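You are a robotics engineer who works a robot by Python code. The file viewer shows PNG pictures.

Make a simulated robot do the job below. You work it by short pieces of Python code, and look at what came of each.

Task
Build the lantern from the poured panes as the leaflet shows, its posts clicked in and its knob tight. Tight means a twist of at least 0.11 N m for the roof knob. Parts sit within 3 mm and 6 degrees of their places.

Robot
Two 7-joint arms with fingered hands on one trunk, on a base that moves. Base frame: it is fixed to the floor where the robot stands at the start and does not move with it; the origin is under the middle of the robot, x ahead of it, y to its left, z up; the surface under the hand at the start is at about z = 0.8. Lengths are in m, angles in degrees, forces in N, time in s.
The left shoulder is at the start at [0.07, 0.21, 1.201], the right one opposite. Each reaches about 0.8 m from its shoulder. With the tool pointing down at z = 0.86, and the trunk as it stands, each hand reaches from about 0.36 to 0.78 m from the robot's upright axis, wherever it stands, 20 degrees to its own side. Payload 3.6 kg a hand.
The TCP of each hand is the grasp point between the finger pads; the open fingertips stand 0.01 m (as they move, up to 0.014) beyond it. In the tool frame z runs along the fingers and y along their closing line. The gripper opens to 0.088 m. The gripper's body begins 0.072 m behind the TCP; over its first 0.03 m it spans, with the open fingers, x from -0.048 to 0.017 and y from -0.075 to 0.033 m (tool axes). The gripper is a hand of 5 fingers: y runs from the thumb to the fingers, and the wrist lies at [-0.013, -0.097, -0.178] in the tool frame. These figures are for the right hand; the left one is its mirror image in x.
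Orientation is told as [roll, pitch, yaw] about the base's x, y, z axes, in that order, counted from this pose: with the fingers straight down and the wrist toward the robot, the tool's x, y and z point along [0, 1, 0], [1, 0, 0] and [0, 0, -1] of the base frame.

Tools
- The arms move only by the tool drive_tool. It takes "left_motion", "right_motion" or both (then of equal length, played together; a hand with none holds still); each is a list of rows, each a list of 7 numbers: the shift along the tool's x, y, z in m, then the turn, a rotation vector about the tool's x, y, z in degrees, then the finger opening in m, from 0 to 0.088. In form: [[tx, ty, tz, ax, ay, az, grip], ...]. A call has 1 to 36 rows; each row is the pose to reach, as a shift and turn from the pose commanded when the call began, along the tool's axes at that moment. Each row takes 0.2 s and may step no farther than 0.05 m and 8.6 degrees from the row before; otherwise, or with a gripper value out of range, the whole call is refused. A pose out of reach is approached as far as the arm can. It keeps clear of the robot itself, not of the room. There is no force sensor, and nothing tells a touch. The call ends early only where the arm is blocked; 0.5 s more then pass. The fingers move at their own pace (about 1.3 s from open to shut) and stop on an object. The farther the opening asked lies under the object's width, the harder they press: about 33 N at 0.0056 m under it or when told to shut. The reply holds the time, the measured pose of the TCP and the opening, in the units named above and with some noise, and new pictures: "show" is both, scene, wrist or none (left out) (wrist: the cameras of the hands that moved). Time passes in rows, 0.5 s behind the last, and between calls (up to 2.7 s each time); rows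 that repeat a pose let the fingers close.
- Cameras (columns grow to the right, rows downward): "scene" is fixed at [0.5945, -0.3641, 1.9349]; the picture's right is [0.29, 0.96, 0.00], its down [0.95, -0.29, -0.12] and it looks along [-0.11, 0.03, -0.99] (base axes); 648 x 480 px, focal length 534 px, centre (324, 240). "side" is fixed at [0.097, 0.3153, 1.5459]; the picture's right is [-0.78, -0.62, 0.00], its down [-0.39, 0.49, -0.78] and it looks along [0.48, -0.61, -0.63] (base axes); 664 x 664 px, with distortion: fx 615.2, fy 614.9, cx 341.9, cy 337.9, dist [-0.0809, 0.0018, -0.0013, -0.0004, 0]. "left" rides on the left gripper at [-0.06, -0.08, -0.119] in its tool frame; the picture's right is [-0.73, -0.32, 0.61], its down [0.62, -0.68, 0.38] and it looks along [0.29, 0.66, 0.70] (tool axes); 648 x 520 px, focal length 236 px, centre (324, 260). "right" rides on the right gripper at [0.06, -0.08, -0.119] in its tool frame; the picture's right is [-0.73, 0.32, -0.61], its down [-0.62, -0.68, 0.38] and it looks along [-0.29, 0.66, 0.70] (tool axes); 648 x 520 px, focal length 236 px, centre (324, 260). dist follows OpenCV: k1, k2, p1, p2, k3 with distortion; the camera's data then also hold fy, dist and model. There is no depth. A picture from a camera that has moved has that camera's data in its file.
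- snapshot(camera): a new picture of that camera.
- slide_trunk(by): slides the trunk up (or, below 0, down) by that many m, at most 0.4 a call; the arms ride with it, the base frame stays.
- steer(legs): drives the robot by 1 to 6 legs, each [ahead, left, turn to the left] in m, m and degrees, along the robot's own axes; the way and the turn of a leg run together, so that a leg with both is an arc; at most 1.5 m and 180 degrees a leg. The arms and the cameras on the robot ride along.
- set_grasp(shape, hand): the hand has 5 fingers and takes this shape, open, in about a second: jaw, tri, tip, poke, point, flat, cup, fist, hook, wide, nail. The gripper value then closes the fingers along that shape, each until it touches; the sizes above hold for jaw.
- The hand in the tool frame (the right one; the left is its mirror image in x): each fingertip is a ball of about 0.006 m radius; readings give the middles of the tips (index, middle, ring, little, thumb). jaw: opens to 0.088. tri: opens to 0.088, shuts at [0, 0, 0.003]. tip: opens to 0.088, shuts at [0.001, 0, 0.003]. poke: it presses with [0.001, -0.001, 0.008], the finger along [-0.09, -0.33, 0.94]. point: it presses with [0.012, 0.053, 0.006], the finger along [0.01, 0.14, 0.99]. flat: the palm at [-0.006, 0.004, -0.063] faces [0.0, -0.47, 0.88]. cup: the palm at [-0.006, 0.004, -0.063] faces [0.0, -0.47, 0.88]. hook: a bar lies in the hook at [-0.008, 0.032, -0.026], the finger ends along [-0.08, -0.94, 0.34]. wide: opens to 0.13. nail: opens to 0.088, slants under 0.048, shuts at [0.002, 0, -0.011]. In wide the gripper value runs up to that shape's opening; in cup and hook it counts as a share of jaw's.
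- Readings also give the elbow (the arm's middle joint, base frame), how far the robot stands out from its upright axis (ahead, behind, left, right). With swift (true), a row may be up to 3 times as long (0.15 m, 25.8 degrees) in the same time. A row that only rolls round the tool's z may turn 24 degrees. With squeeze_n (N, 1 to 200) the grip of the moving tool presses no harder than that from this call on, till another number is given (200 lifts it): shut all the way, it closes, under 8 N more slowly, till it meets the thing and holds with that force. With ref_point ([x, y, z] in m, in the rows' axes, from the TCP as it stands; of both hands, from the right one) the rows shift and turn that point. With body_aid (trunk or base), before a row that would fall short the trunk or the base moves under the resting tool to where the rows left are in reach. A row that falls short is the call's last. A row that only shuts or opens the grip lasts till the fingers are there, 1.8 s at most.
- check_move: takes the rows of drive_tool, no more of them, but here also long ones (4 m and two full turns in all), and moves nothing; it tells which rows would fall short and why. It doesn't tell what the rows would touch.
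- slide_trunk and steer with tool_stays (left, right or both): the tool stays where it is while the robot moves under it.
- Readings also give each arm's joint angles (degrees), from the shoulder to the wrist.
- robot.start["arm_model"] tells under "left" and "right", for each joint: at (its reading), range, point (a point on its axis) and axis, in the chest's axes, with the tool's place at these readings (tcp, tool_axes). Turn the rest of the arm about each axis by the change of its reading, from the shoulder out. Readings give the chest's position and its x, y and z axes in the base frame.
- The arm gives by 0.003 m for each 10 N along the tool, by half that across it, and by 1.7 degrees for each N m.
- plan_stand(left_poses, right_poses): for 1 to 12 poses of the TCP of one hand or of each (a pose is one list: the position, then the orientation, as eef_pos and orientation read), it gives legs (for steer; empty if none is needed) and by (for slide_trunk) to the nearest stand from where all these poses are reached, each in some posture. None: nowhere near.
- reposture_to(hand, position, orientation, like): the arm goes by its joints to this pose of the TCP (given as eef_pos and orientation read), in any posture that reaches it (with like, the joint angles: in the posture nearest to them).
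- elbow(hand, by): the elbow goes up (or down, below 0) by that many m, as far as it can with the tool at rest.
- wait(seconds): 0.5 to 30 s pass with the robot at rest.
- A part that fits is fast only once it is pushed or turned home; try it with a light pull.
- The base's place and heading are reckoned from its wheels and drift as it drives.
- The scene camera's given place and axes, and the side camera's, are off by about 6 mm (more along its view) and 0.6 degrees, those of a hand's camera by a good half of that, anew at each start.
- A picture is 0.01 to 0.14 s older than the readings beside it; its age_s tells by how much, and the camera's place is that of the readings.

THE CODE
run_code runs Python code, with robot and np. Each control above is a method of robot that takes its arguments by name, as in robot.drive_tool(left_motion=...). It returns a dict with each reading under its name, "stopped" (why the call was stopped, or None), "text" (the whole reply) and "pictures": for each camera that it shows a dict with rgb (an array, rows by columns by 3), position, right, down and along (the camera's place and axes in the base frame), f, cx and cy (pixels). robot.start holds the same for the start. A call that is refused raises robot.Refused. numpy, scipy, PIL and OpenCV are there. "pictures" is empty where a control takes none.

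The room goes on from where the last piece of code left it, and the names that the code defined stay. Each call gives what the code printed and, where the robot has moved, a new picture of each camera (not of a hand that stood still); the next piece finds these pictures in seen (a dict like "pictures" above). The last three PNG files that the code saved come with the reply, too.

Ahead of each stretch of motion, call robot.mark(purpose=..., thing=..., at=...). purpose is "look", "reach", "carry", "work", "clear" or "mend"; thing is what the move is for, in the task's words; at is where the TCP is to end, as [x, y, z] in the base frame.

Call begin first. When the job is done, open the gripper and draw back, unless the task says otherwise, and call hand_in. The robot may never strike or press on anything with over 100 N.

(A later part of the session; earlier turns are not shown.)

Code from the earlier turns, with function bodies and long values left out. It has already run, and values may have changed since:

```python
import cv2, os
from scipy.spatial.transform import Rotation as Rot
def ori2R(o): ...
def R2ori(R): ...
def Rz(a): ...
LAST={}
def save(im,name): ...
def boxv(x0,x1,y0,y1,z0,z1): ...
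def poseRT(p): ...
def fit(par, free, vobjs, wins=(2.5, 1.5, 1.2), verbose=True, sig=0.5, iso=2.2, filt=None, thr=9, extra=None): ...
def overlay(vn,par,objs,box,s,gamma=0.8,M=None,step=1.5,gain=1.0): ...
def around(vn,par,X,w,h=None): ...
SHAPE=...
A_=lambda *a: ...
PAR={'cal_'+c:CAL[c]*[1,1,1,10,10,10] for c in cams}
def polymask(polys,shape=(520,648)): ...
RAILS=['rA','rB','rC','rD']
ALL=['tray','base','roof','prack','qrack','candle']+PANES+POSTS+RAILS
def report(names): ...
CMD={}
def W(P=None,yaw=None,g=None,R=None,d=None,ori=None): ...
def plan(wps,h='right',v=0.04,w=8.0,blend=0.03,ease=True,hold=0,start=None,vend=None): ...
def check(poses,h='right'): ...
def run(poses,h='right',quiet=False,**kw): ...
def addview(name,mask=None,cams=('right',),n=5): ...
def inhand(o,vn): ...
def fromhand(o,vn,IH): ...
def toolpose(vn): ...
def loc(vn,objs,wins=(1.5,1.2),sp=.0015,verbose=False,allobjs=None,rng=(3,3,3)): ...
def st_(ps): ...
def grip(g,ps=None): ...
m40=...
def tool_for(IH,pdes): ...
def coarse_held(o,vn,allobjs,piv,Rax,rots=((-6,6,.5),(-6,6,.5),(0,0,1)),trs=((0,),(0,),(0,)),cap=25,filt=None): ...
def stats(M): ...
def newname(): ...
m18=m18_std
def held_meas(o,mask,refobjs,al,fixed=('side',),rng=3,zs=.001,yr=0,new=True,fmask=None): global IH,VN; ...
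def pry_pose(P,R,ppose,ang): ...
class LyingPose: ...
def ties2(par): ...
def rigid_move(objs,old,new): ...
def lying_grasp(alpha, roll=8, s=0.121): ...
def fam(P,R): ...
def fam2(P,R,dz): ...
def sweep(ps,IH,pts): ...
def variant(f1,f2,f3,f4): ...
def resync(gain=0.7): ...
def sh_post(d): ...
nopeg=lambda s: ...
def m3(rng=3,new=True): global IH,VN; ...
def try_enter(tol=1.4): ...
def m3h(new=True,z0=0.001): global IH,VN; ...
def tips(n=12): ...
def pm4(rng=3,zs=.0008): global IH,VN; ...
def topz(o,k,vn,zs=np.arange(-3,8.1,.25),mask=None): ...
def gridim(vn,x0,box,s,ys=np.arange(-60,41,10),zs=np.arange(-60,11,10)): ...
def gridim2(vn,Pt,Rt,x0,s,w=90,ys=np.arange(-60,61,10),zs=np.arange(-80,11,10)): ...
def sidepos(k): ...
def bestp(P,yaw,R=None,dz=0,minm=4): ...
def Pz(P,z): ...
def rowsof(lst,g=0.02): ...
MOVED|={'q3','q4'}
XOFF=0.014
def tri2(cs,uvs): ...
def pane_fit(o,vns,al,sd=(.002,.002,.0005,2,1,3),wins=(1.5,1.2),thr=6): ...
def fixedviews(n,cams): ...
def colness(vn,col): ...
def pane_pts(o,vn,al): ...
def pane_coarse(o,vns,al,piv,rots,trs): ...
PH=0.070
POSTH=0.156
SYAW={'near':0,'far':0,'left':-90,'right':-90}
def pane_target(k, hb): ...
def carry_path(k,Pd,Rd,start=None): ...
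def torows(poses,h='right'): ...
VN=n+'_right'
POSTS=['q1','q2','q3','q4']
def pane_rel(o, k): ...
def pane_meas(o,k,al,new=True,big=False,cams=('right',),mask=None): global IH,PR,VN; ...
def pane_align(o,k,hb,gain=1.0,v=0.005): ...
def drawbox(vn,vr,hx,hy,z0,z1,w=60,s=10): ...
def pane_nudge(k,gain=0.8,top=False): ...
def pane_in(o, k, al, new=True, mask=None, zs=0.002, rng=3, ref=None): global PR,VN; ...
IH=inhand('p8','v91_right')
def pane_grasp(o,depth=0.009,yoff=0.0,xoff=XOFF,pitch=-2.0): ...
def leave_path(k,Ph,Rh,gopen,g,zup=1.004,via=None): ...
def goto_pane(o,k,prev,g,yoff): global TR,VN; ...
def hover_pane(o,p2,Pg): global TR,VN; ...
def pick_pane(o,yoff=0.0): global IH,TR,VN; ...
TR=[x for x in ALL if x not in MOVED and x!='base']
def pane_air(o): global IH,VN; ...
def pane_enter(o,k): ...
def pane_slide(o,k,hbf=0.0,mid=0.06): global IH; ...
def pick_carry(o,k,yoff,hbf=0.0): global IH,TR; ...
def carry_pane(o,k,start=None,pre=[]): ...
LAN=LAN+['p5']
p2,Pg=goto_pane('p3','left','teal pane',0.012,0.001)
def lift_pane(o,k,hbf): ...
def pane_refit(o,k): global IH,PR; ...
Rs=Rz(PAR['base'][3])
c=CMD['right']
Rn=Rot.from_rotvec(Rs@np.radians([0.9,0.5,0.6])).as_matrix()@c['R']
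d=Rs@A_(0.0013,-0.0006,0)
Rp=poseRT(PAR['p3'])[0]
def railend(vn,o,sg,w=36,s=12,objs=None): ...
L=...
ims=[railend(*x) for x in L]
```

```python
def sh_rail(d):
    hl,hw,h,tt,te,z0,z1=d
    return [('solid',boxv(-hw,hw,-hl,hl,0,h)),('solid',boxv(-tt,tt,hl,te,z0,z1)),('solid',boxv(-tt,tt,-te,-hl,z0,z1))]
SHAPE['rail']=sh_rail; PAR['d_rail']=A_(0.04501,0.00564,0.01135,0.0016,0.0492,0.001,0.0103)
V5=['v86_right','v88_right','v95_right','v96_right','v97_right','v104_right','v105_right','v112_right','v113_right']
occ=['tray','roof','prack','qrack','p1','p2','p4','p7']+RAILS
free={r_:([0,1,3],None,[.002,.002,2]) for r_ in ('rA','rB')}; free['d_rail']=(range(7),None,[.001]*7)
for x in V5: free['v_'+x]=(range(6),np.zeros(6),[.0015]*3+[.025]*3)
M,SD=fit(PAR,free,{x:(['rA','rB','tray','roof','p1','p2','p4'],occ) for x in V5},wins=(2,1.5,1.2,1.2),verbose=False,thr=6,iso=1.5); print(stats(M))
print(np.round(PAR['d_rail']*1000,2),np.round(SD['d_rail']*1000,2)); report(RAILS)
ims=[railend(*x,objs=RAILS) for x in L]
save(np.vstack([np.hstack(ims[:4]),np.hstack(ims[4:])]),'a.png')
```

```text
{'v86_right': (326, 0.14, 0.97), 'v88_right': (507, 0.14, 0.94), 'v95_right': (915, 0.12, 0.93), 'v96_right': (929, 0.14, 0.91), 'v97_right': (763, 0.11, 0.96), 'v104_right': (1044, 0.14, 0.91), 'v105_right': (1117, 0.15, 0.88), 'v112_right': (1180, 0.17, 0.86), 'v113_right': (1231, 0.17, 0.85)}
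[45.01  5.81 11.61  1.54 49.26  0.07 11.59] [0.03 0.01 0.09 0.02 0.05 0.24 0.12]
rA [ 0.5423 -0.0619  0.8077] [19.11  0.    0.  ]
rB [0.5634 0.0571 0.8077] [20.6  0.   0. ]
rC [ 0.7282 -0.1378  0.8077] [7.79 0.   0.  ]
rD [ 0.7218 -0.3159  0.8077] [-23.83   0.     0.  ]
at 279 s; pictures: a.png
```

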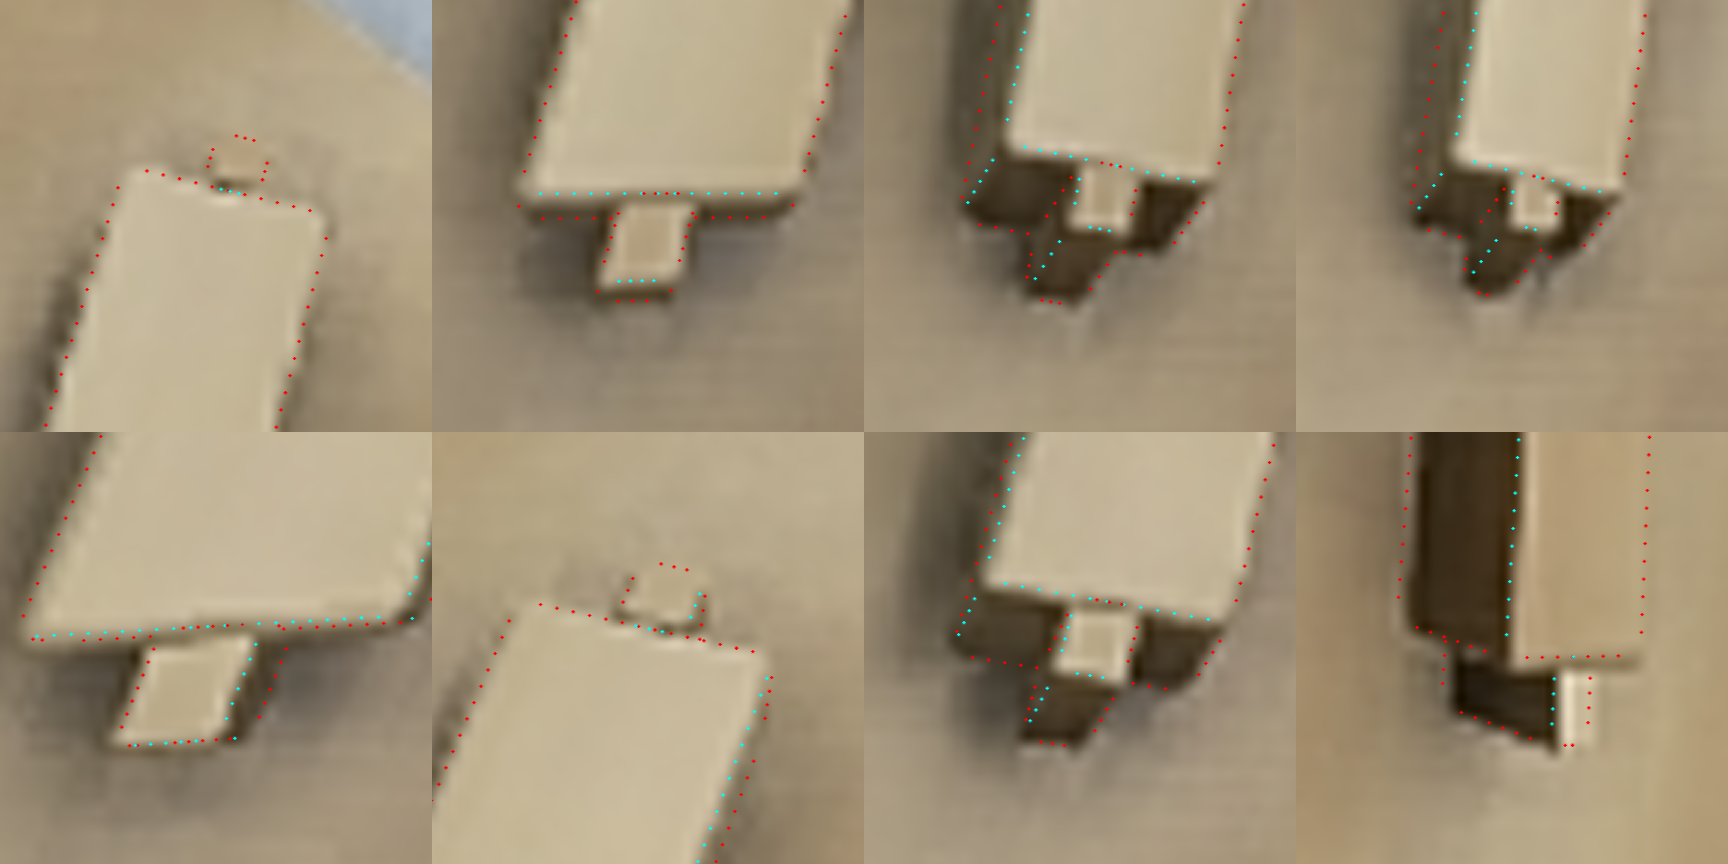

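```python
PAR['d_rail']=A_(0.0452,0.00585,0.0118,0.00155,0.04926,0.0001,0.0116); RH=0.012
def rail_grasp(o,along=XOFF,h=0.0096,pitch=-3.0,roll=0.0,yoff=0.0):
    R0_=ori2R([0,0,PAR[o][3]]); return PAR[o][:3]+R0_[:,0]*along+R0_[:,1]*yoff+[0,0,h],ori2R([roll,pitch,PAR[o][3]])
def goto_rail(o,k,prev,gopen,via,Pg=None,Rg=None,g=0.024,hov=0.03):
    global VN
    if Pg is None: Pg,Rg=rail_grasp(o)
    c=CMD['right']['P']; p1=grip(gopen); top=A_(c[0],c[1],1.004)
    p1+=plan([W(c+[0,0,0.015]),W(top)],v=0.03,start=st_(p1),ease=False,blend=0)
    y0=-110 if k in('left','right') else -20; yh=R2ori(Rg)[2]
    wp=[W(top+[0.02,0.05,0.02],y0+(yh-y0)*0.1)]+[W(p,y0+(yh-y0)*f,g) for p,f in via]+[W(Pg+[0,0,hov],R=Rg,g=g)]
    p2=plan(wp,start=st_(p1),blend=0.025)
    txt=check(p1[-1:]+p2+plan([W(Pg)],start=st_(p2))); print(len(p1),len(p2),txt.split('\n')[0]); assert txt.startswith('every')
    print('leaflet',round(min(x[1] for x in sweep(p2,(np.eye(3),np.zeros(3)),[(-.048,.03,-.04),(0.02,.04,-.02)])),3))
    robot.mark(purpose='clear',thing=prev,at=list(top)); run(p1)
    n=newname(); addview(n,m18|m40,('right',),n=4); VN=n+'_right'
    return p2,Pg
def hover_rail(o,p2,Pg):
    global VN,TR
    robot.mark(purpose='reach',thing='rail',at=list(Pg)); run(p2)
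    n=newname(); addview(n,m18|m40,('right','scene'),n=4); VN=n+'_right'; vs=fixedviews(n,['scene'])
    TR=[x for x in ALL if x not in MOVED and x!='base']
    loc(VN,[x for x in TR if x!=o],allobjs=TR); old=PAR[o].copy()
    M,SD=fit(PAR,{o:([0,1,3],None,[.001,.001,1])},{VN:([o],TR)},wins=(2,1.5,1.2),verbose=False,thr=5)
    print(' ',o,np.round(PAR[o],4),'shift',np.round((PAR[o]-old)[[0,1,3]]*[1000,1000,1],1),stats(M),'tool-cmd',np.round((toolpose(VN)[0]-CMD['right']['P'])*1000,1))
    save(overlay(VN,PAR,TR,(200,190,440,410),5),'a.png')
resync(0.7)
PAR['p3']=pane_target('near',0); LAN=LAN+['p3']
Pg,Rg=rail_grasp('rB')
p2,Pg=goto_rail('rB','near','blue pane',0.016,[([0.46,-0.42,1.0],0.4),([0.52,-0.12,0.93],0.85),(Pg+[-0.005,-0.025,0.055],1.0)])
pane_in('p3','near',[x for x in LAN if x!='p3'],new=False,ref=0.0005); assert abs(PR['za'])<2.5
hover_rail('rB',p2,Pg); print(np.round(tips(4)*1000,1))
```

```text
5 22 right hand would fall short: row 12, 13, 14, 15, 16, 17, 18, 19, 20, 21, 22, 23, 24 (row 12: joint 4 at its end (1 is at the shoulder); short by 0.019 m and 1.0 degrees; another posture of the arm reaches the last pose; with body_aid the robot looks for a place from which the rows are in reach)
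Traceback (most recent call last):
  File "code165", line 29, in <module>
    p2,Pg=goto_rail('rB','near','blue pane',0.016,[([0.46,-0.42,1.0],0.4),([0.52,-0.12,0.93],0.85),(Pg+[-0.005,-0.025,0.055],1.0)])
          ~~~~~~~~~^^^^^^^^^^^^^^^^^^^^^^^^^^^^^^^^^^^^^^^^^^^^^^^^^^^^^^^^^^^^^^^^^^^^^^^^^^^^^^^^^^^^^^^^^^^^^^^^^^^^^^^^^^^^^^^^
  File "code165", line 12, in goto_rail
    txt=check(p1[-1:]+p2+plan([W(Pg)],start=st_(p2))); print(len(p1),len(p2),txt.split('\n')[0]); assert txt.startswith('every')
                                                                                                         ~~~~~~~~~~~~~~^^^^^^^^^
AssertionError
at 279 s; pictures: scene, side
```

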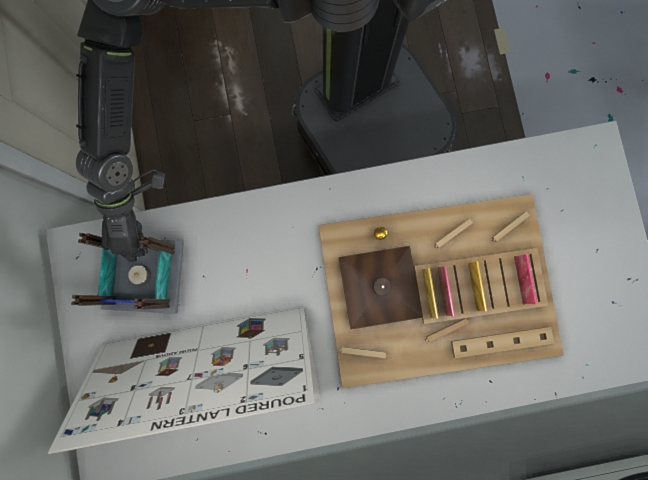

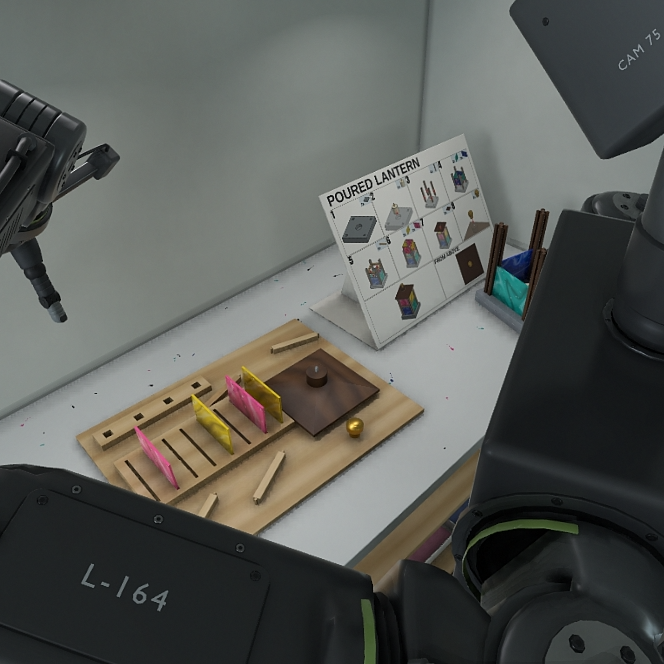

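```python
Pg,Rg=rail_grasp('rB')
p2,Pg=goto_rail('rB','near','blue pane',0.016,[([0.52,-0.45,0.995],0.35),([0.575,-0.22,0.945],0.7),(Pg+[-0.003,-0.04,0.075],1.0)])
pane_in('p3','near',[x for x in LAN if x!='p3'],new=False,ref=0.0005); assert abs(PR['za'])<2.5
hover_rail('rB',p2,Pg); print(np.round(tips(4)*1000,1))
```

```text
5 23 right hand would fall short: row 14, 15, 16, 17, 18, 19, 20, 21, 22, 23, 24, 25 (row 14: joint 2, 5 at its end (1 is at the shoulder); short by 0.04 m and 2.0 degrees; another posture of the arm reaches the last pose; with body_aid the robot looks for a place from which the rows are in reach)
Traceback (most recent call last):
  File "code166", line 2, in <module>
    p2,Pg=goto_rail('rB','near','blue pane',0.016,[([0.52,-0.45,0.995],0.35),([0.575,-0.22,0.945],0.7),(Pg+[-0.003,-0.04,0.075],1.0)])
          ~~~~~~~~~^^^^^^^^^^^^^^^^^^^^^^^^^^^^^^^^^^^^^^^^^^^^^^^^^^^^^^^^^^^^^^^^^^^^^^^^^^^^^^^^^^^^^^^^^^^^^^^^^^^^^^^^^^^^^^^^^^^
  File "code165", line 12, in goto_rail
    txt=check(p1[-1:]+p2+plan([W(Pg)],start=st_(p2))); print(len(p1),len(p2),txt.split('\n')[0]); assert txt.startswith('every')
                                                                                                         ~~~~~~~~~~~~~~^^^^^^^^^
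AssertionError
at 279 s; pictures: scene, side
```

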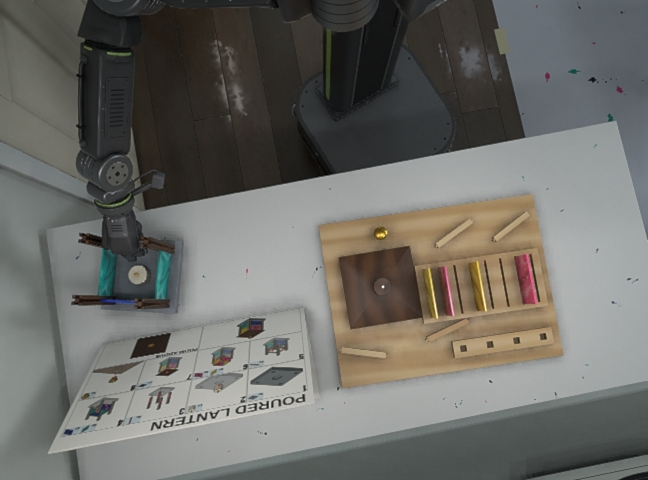

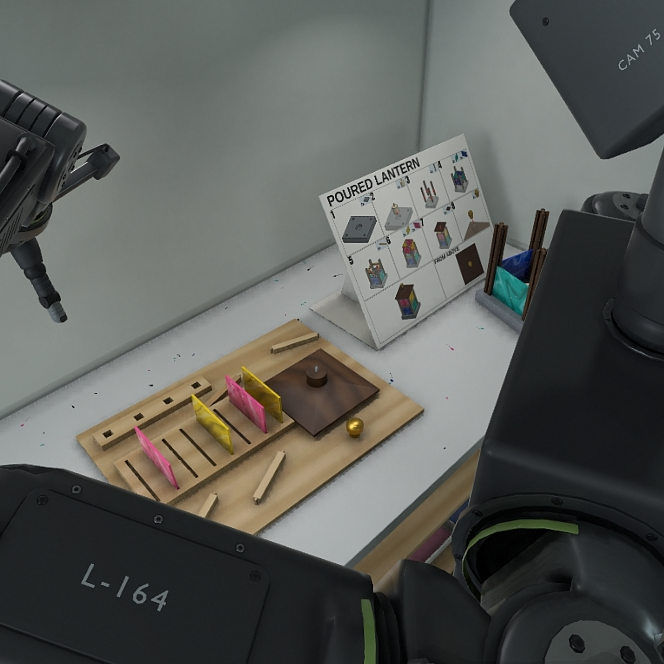

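```python
for o in RAILS:
    Pg,Rg=rail_grasp(o); print(o,np.round(Pg,3),bestp(Pg,0,R=Rg))
def trypath(wps,tail=[]):
    ps=plan(wps,blend=0.025); ps2=ps[1::2]+[ps[-1]]
    return check(ps2+tail).split('\n')[0][:130]
Pg,Rg=rail_grasp('rB'); c=CMD['right']['P']; top=Pz(c,1.004)
for nm,via in [('a',[W([0.54,-0.44,1.0],5),W([0.62,-0.22,0.95],25),W([0.59,0.0,0.91],22)]),
               ('b',[W([0.54,-0.44,1.0],15),W([0.60,-0.22,0.95],45),W([0.57,0.0,0.90],30)]),
               ('c',[W([0.56,-0.44,1.0],-10),W([0.67,-0.22,0.96],0),W([0.62,0.0,0.92],18)]),
               ('d',[W([0.52,-0.46,0.97],0),W([0.575,-0.25,0.91],15),W([0.56,0.0,0.89],20)])]:
    print(nm,trypath([W(top),W(top+[0.02,0.05,0.02],-16)]+via+[W(Pg+[0,0,0.03],R=Rg),W(Pg)]))
```

```text
rA [ 0.538 -0.049  0.817] d 0.381
      br3 psi -125..25 m20 q[75, 39, -126, 113, 9, -61, 111] el[0.47, -0.32, 1.17]
rB [0.558 0.07  0.817] d 0.445
      br2 psi -130..-105 m9 q[85, 10, -138, 96, -155, 54, -56] el[0.5, -0.17, 1.21]
      br3 psi -130..20 m21 q[77, 17, -125, 96, 22, -59, 111] el[0.49, -0.21, 1.17]
rC [ 0.726 -0.124  0.817] d 0.507
      br2 psi -135..-60 m14 q[75, 39, -118, 76, -150, 35, -89] el[0.47, -0.32, 1.18]
      br2 psi 135..135 m4 q[87, -19, 142, 76, 152, 28, 69] el[0.46, -0.06, 1.21]
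      br3 psi -135..35 m41 q[68, 41, -106, 76, 30, -39, 82] el[0.46, -0.33, 1.15]
      br3 psi 135..135 m4 q[87, -19, 142, 76, -28, -28, -111] el[0.46, -0.06, 1.21]
rD [ 0.727 -0.303  0.817] d 0.508
      br2 psi -135..-80 m18 q[78, 51, -126, 76, -146, 42, -71] el[0.45, -0.38, 1.2]
      br2 psi 45..130 m13 q[81, -9, 130, 76, 149, 23, 98] el[0.48, -0.11, 1.19]
      br3 psi -135..135 m35 q[70, 54, -111, 76, 32, -45, 102] el[0.43, -0.39, 1.18]
a every row is in reach
b every row is in reach
c every row is in reach
d every row is in reach
at 279 s; pictures: scene, side
```

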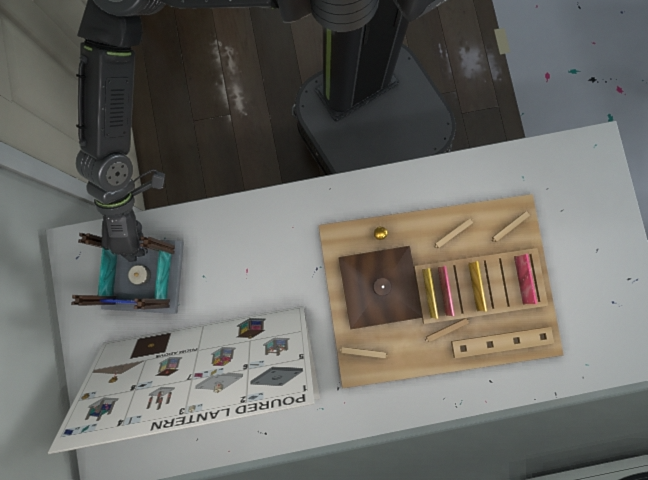

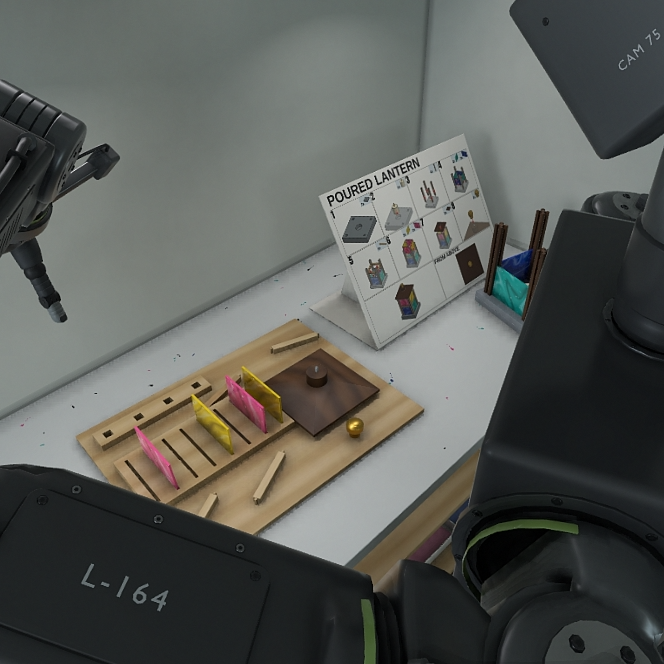

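```python
def goto_rail(o,k,prev,gopen,via,Pg=None,Rg=None,g=0.024,hov=0.03):
    global VN
    if Pg is None: Pg,Rg=rail_grasp(o)
    c=CMD['right']['P']; p1=grip(gopen); top=A_(c[0],c[1],1.004)
    p1+=plan([W(c+[0,0,0.015]),W(top)],v=0.03,start=st_(p1),ease=False,blend=0)
    y0=-110 if k in('left','right') else -20
    wp=[W(top+[0.02,0.05,0.02],y0+(10 if y0<-50 else 5))]+[W(p,y,g) for p,y in via]+[W(Pg+[0,0,hov],R=Rg,g=g)]
    p2=plan(wp,start=st_(p1),blend=0.025)
    txt=check(p1[1:]+p2+plan([W(Pg)],start=st_(p2))); print(len(p1),len(p2),txt.split('\n')[0]); assert txt.startswith('every')
    print('leaflet',round(min(x[1] for x in sweep(p2,(np.eye(3),np.zeros(3)),[(-.048,.03,-.04),(0.02,.04,-.02)])),3))
    robot.mark(purpose='clear',thing=prev,at=list(top)); run(p1)
    n=newname(); addview(n,m18|m40,('right',),n=4); VN=n+'_right'
    txt=check(p2+plan([W(Pg)],start=st_(p2))); assert txt.startswith('every'),txt
    return p2,Pg
Pg,Rg=rail_grasp('rB')
p2,Pg=goto_rail('rB','near','blue pane',0.016,[([0.54,-0.44,1.0],8),([0.615,-0.22,0.955],28),([0.575,0.01,0.915],24),(Pg+[0,-0.012,0.055],21)])
pane_in('p3','near',[x for x in LAN if x!='p3'],new=False,ref=0.0005); assert abs(PR['za'])<2.5
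hover_rail('rB',p2,Pg); print(np.round(tips(4)*1000,1))
```

```text
5 23 every row is in reach
leaflet 0.099
t 281.3 pos [ 0.3933 -0.6703  1.0021] [-1.5, -6.3, -16.4] err mm [ 0.4  3.6 -1.9] deg [-0.1  0.1 -0.1] w 0.0162 q [78, 137, -106, 96, 116, -24, -28] cz 1.2507
 loc v119_right n 1278 med 0.16 inl 0.92 [ 0.3  1.  -0.9] [ 0.04 -0.09 -0.1 ]
  in ca 0.0 cb -0.0 along 0.2 za -0.9 zb -1.2 topx -0.0 topy 0.0 tilt -0.0 roll -0.2 | by hand 0.5 {'v119_right': (112, 0.14, 0.88)} tool-cmd [ 0.1  3.  -2.6]
t 286.5 pos [0.5579 0.0708 0.8473] [-0.3, -2.9, 20.8] err mm [-0.6  0.6  0. ] deg [-0.3 -0.   0.2] w 0.0242 q [40, 25, -72, 102, 8, -75, 68] cz 1.2519
 loc v120_right n 741 med 0.15 inl 0.91 [0.5 0.4 1. ] [-0.13 -0.01  0.1 ]
  rB [ 0.5634  0.0566  0.8077 20.3287  0.      0.    ] shift [-0.  -0.5 -0.3] {'v120_right': (107, 0.18, 0.83)} tool-cmd [ 0.4 -0.1 -0.2]
[[  6.4  19.2   3.6]
 [ -8.5  19.2   3.6]
 [-21.4  -5.2 -46.5]
 [-31.2  -5.7 -51.3]
 [ -0.2 -17.2   2.5]]
at 287 s; pictures: scene, right, side, a.png
```

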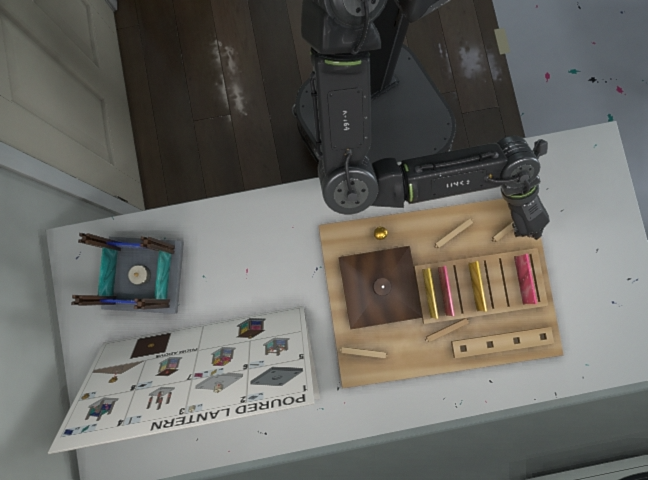

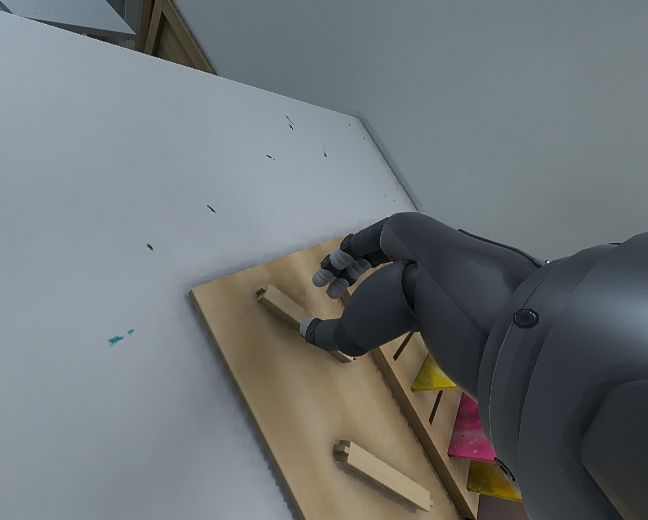

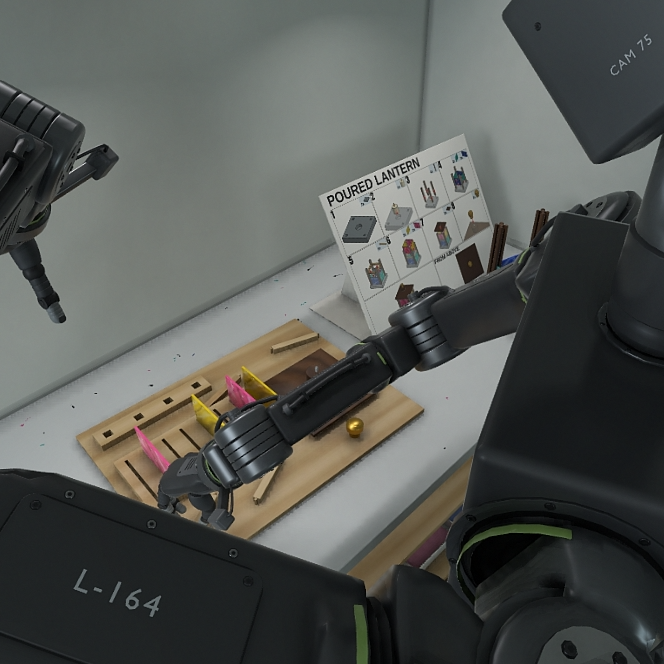

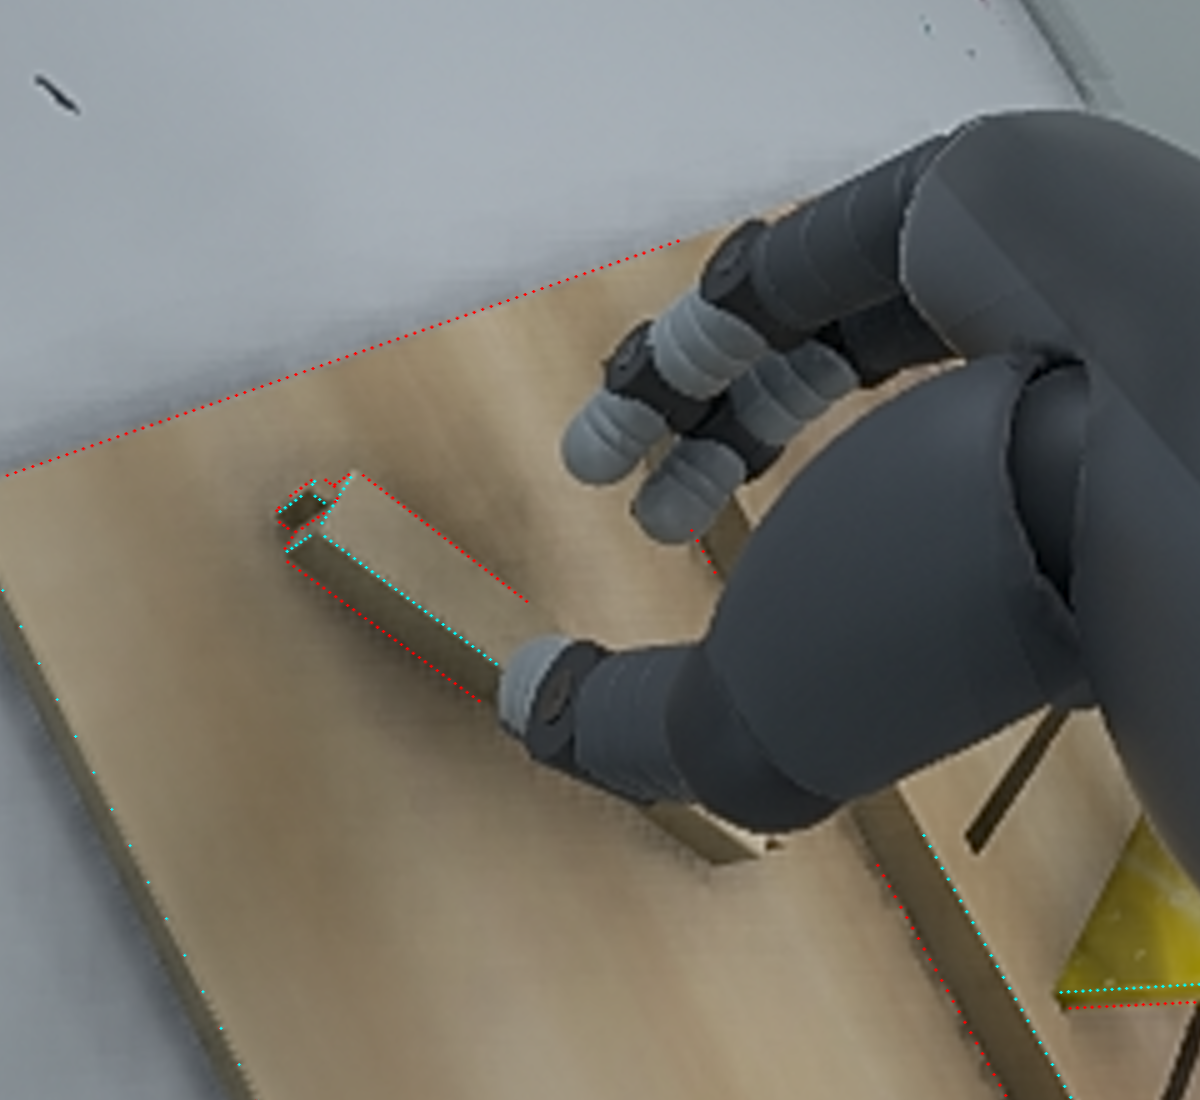

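```python
def pick_rail(o,Pg=None,Rg=None,sq=10):
    global VN,IH
    resync(0.7)
    if Pg is None: Pg,Rg=rail_grasp(o,yoff=-0.0003)
    p1=plan([W(Pg+[0,0,0.004],R=Rg)],v=0.013,ease=False); p1+=plan([W(Pg,R=Rg)],v=0.002,ease=False,start=st_(p1)); p1+=grip(0.0,p1)
    assert check(p1).startswith('every')
    run(p1,squeeze_n=sq)
    n=newname(); addview(n,m18,('right',),n=4); VN=n+'_right'
    loc(VN,[x for x in TR if x!=o],allobjs=TR); Rp,tp=poseRT(PAR[o])
    coarse_held(o,VN,TR,tp,Rp,rots=((0,0,1),(0,0,1),(-4,4,.5)),trs=(np.arange(-3,3.1,.5),(-1,0,1),(0,)))
    M,SD=fit(PAR,{o:(range(6),None,[.001,.001,.0005,1,.5,2])},{VN:([o],TR)},wins=(1.3,1.2),verbose=False,thr=5); IH=inhand(o,VN)
    print(' ',o,np.round(PAR[o],4),'inhand',np.round(IH[1]*1000,1),stats(M),'tool-cmd',np.round((toolpose(VN)[0]-CMD['right']['P'])*1000,1),np.round(tips(3)*1000,1)[[0,1,4]].tolist())
    save(overlay(VN,PAR,TR,(230,230,430,390),6),'a.png')
pick_rail('rB'); print(LAST['right_elbow'])
```

```text
t 289.1 pos [0.5578 0.0707 0.8203] [0.2, -2.9, 20.3] err mm [-0.4  1.1  3. ] deg [ 0.2  0.2 -0. ] w 0.004 q [37, 24, -73, 98, 6, -70, 69] cz 1.2517
 loc v121_right n 580 med 0.16 inl 0.92 [ 0.2 -0.9 -0.1] [-0.12 -0.    0.11]
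  rB [ 0.5611  0.0557  0.8077 22.3045  0.1463 -2.7856] inhand [-14.6  -2.9  12.1] {'v121_right': (111, 0.17, 0.85)} tool-cmd [0.  0.5 2.7] [[7.7, 7.3, 3.6], [-7.5, 8.1, 3.7], [-0.1, -11.9, 3.6]]
[0.4016, -0.2619, 1.0278]
at 289 s; pictures: scene, right, side, a.png
```

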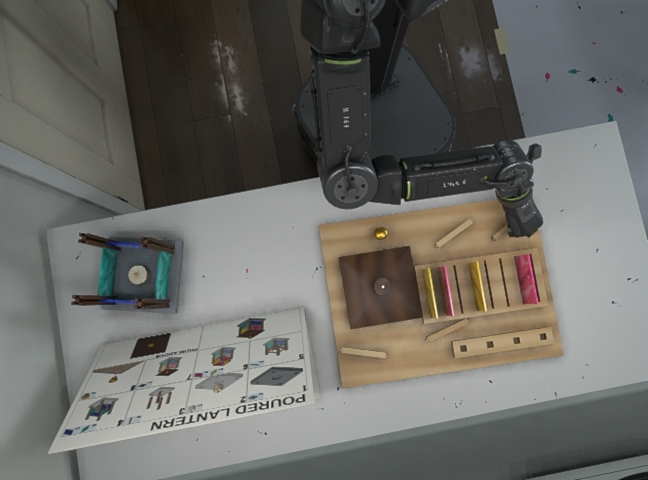

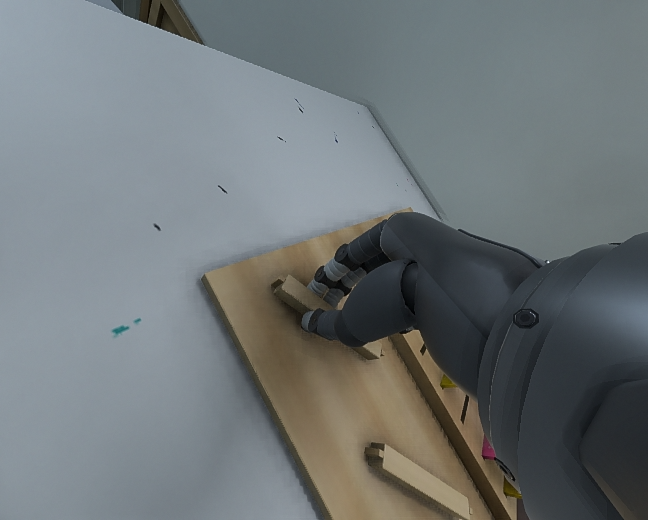

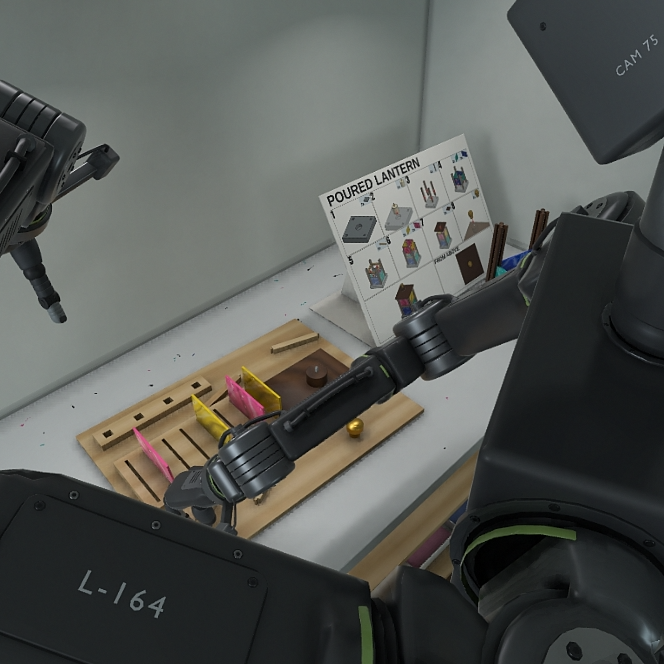

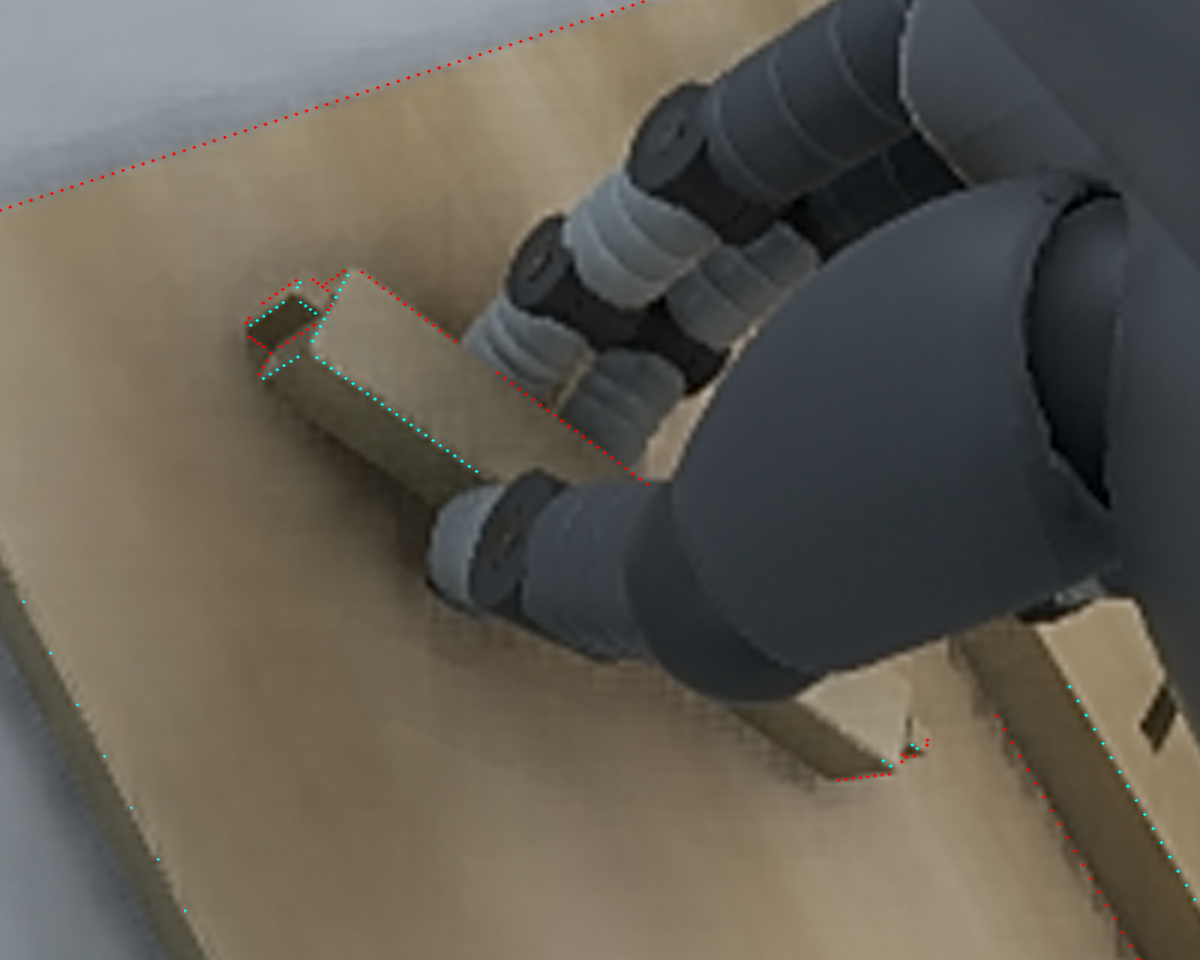

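```python
pz=np.array([(455,340),(500,255),(625,140),(690,75),(830,-5),(1020,-110),(1200,-110),(1200,720),(1100,610),(1030,630),(950,645),(815,685),(740,712),(600,675),(415,585),(425,500),(535,460),(640,470)])/6+[230,230]
mR=polymask([pz]); mR=cv2.dilate(mR.astype(np.uint8),np.ones((3,3),np.uint8))>0; mR[:,415:]|=m18[:,415:]; mR[:250]|=m18[:250]
def rail_target(k,hb,along=0.0,roll=0.0):
    y=PAR['base'][3]+SYAW[k]; return A_(*(sidepos(k)+Rz(y)@A_(0,along,hb)),y,roll,0)
def rail_fit(o,al,big=False):
    global IH
    fromhand(o,VN,IH); Pt,Rt=toolpose(VN); Rp,tp=poseRT(PAR[o]); piv=Pt+Rt@A_(0,-.001,.003); a=2 if big else 1
    coarse_held(o,VN,al+[o],piv,Rp,rots=((-2*a,2*a,1),(-3*a,3*a,3),(-2*a,2*a,1)),trs=(np.arange(-1.5*a,1.6*a,.75),(-.75,0,.75),np.arange(-.75*a,.8*a,.75)))
    M,SD=fit(PAR,{o:(range(6),None,[.001,.0007,.0007,2,2,3])},{VN:([o],al+[o])},wins=(1.5,1.2,1.2),verbose=False,thr=6,iso=1.8); IH=inhand(o,VN)
    return M,SD
def rail_air(o):
    global VN
    n=newname(); addview(n,mR,('right',),n=4); VN=n+'_right'
    fromhand(o,VN,IH); loc(VN,TR,allobjs=TR+[o]); M,SD=rail_fit(o,TR,True)
    print(' ',o,np.round(PAR[o],4),'inhand',np.round(IH[1]*1000,1),np.round(np.degrees([IH[0][0,0],IH[0][0,2],IH[0][1,2]]),1),stats(M),np.round(SD[o]*[1e3,1e3,1e3,1,1,1],2))
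    save(overlay(VN,PAR,TR+[o],(230,230,430,390),6),'a.png')
def rail_mark(k): 
    Rl=ori2R([0,0,PAR['base'][3]+SYAW[k]]); robot.mark(purpose='carry',thing='rail',at=list(sidepos(k)+Rl[:,0]*XOFF+[0,0,PH+0.012]))
rail_mark('far')
run(plan([W(d=[0,0,0.012]),W(d=[-0.002,-0.012,0.06])],v=0.02,blend=0)); MOVED.add('rB'); TR=[x for x in ALL if x not in MOVED and x!='base']
rail_air('rB'); print(np.round(tips(3)*1000,1))
```

```text
t 290.9 pos [0.5571 0.0569 0.8889] [0.1, -3.2, 20.3] err mm [ 0.9 -0.7 -0.4] deg [ 0.2 -0.2 -0. ] w 0.0033 q [41, 28, -70, 110, 12, -80, 66] cz 1.2509
 loc v122_right n 1125 med 0.15 inl 0.91 [ 0.9  0.6 -0.6] [-0.09 -0.03  0.02]
  rB [ 0.5617  0.043   0.8747 20.2276 -0.2345 -4.5722] inhand [-15.2  -1.7  13.5] [-0.   0.3 -1.4] {'v122_right': (141, 0.17, 0.8)} [0.36 0.16 0.44 0.27 0.38 0.56]
[[  6.4   7.9   4.7]
 [ -7.4   7.8   3.6]
 [-22.3  -3.6 -54.4]
 [-31.1  -3.8 -58.4]
 [  0.7 -12.3   3.6]]
at 291 s; pictures: scene, right, side, a.png
```

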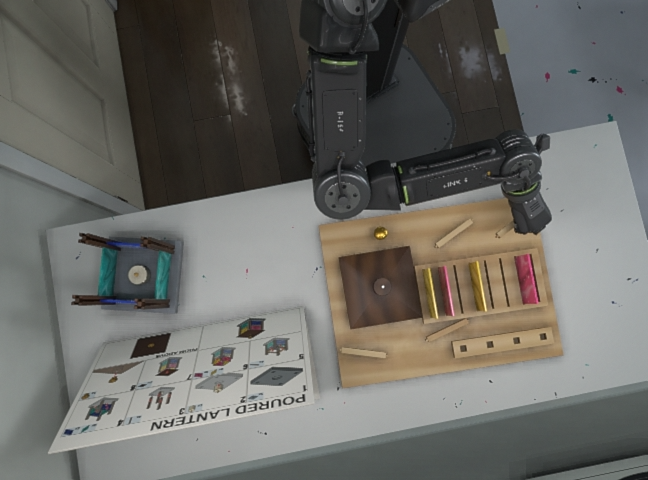

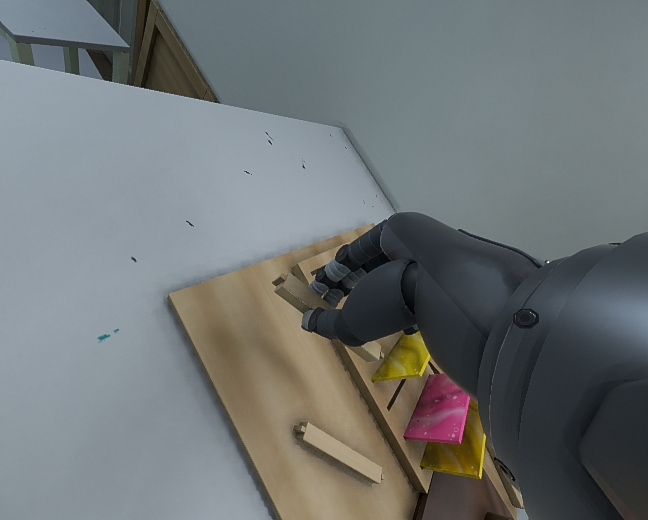

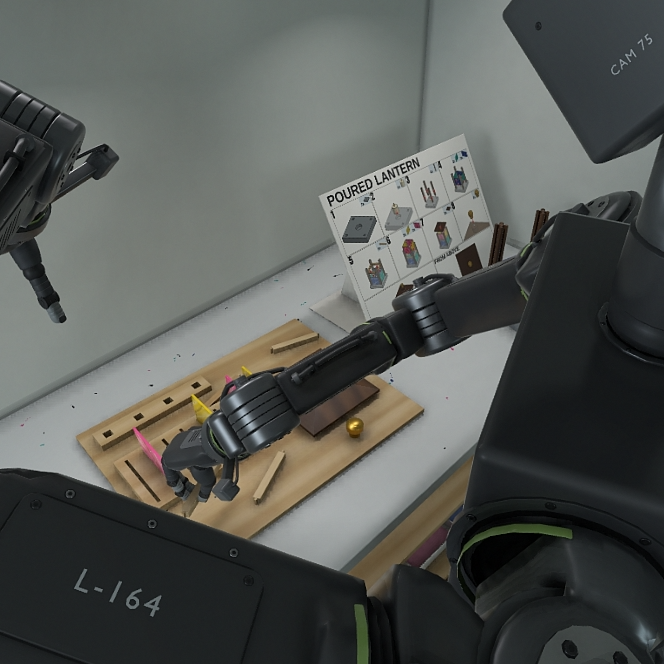

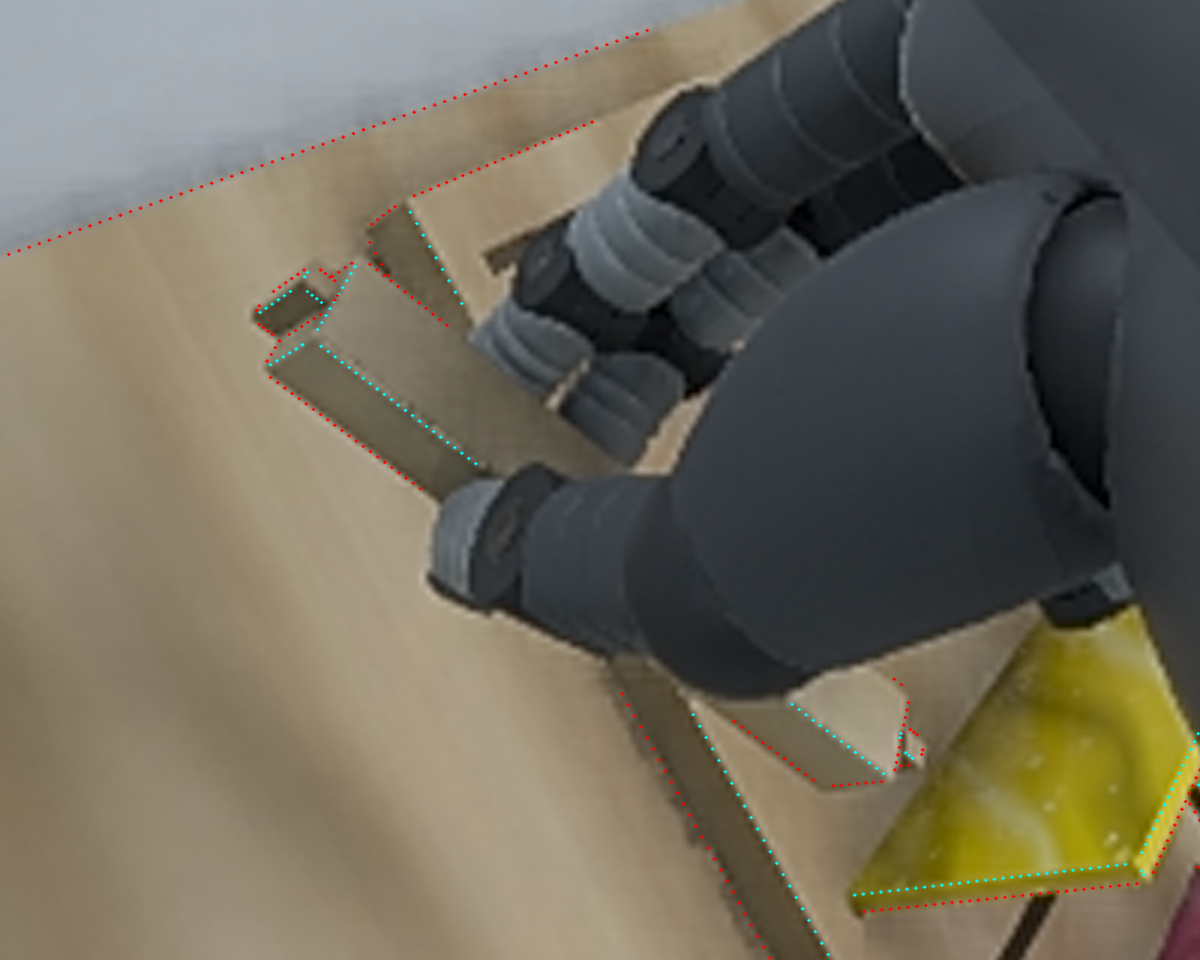

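```python
HL=0.0454
def rail_rel(o,k):
    Rs=Rz(PAR['base'][3]+SYAW[k]); Rp,tp=poseRT(PAR[o]); s=sidepos(k)
    f=lambda x:Rs.T@(tp+Rp@A_(*x)-s)*1000
    a,b_=f((0,HL,0)),f((0,-HL,0)); Rr=Rs.T@Rp
    return dict(ca=a[0],cb=b_[0],ga=46.04-a[1],gb=46.04+b_[1],za=a[2],zb=b_[2],tilt=np.degrees(Rr[0,2]),roll=np.degrees(Rr[1,2]))
def rail_meas(o,k,new=True,big=False):
    global VN,RR
    if new:
        n=newname(); addview(n,mR,('right',),n=5); VN=n+'_right'
    fromhand(o,VN,IH); loc(VN,['base']+POSTS,allobjs=LAN+[o]); M,SD=rail_fit(o,LAN,big); RR=rail_rel(o,k)
    print('  ',' '.join('%s %.1f'%kv for kv in RR.items()),'| inhand',np.round(IH[1]*1000,1),stats(M),'tool-cmd',np.round((toolpose(VN)[0]-CMD['right']['P'])*1000,1))
    save(overlay(VN,PAR,LAN+[o],(235,230,435,390),7),'b.png')
def rail_hover_pose(k,ha=0.005,ga=0.002,roll=-4.0):
    # end A's lower corner ha over the post tops and ga short of its post
    return rail_target(k,POSTH+ha-HL*np.sin(np.radians(roll)),0.04604-ga-HL*np.cos(np.radians(roll)),roll)
def carry_rail(o,k,via,pre=[]):
    st=st_(pre) if pre else None
    Pd,Rd=tool_for(IH,rail_hover_pose(k,0.006))
    p2=plan([W(p,y) for p,y in via]+[W(Pd+[0.008,0.025,0.016],R=Rd),W(Pd,R=Rd)],blend=0.025,start=st); ps=pre+p2
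    tail=plan([W(d=[0,0,-0.095])],start=st_(p2),v=0.1,ease=False)
    txt=check((ps if len(ps)<35 else ps[::2])+tail); print(len(ps),txt.split('\n')[0]); assert txt.startswith('every')
    assert min(x[1] for x in sweep(p2,IH,[(0,.05,0),(0,-.05,0)]))>0.04
    run(ps); rail_meas(o,k,big=True)
IH=(IH[0],A_(-0.0149,-0.0022,0.0128))
carry_rail('rB','far',[([0.585,-0.02,0.92],24),([0.615,-0.22,0.96],26),([0.54,-0.45,1.015],6),([0.50,-0.58,1.025],-12)])
```

```text
23 every row is in reach
t 295.9 pos [ 0.4986 -0.7115  0.9986] [-3.3, 1.5, -20.5] err mm [ 0.8  0.9 -2.6] deg [ 0.4 -0.  -0.4] w 0.0034 q [58, 114, -93, 73, 120, -28, -17] cz 1.2515
 loc v123_right n 1482 med 0.24 inl 0.86 [-0.1 -0.1 -0.2] [ 0.14 -0.08 -0.06]
   ca 0.4 cb -1.0 ga 1.9 gb -0.4 za 158.2 zb 164.0 tilt 1.1 roll 3.6 | inhand [-15.4  -1.6  14.3] {'v123_right': (139, 0.15, 0.83)} tool-cmd [-0.5  0.9 -2.4]
at 296 s; pictures: scene, right, side, b.png
```

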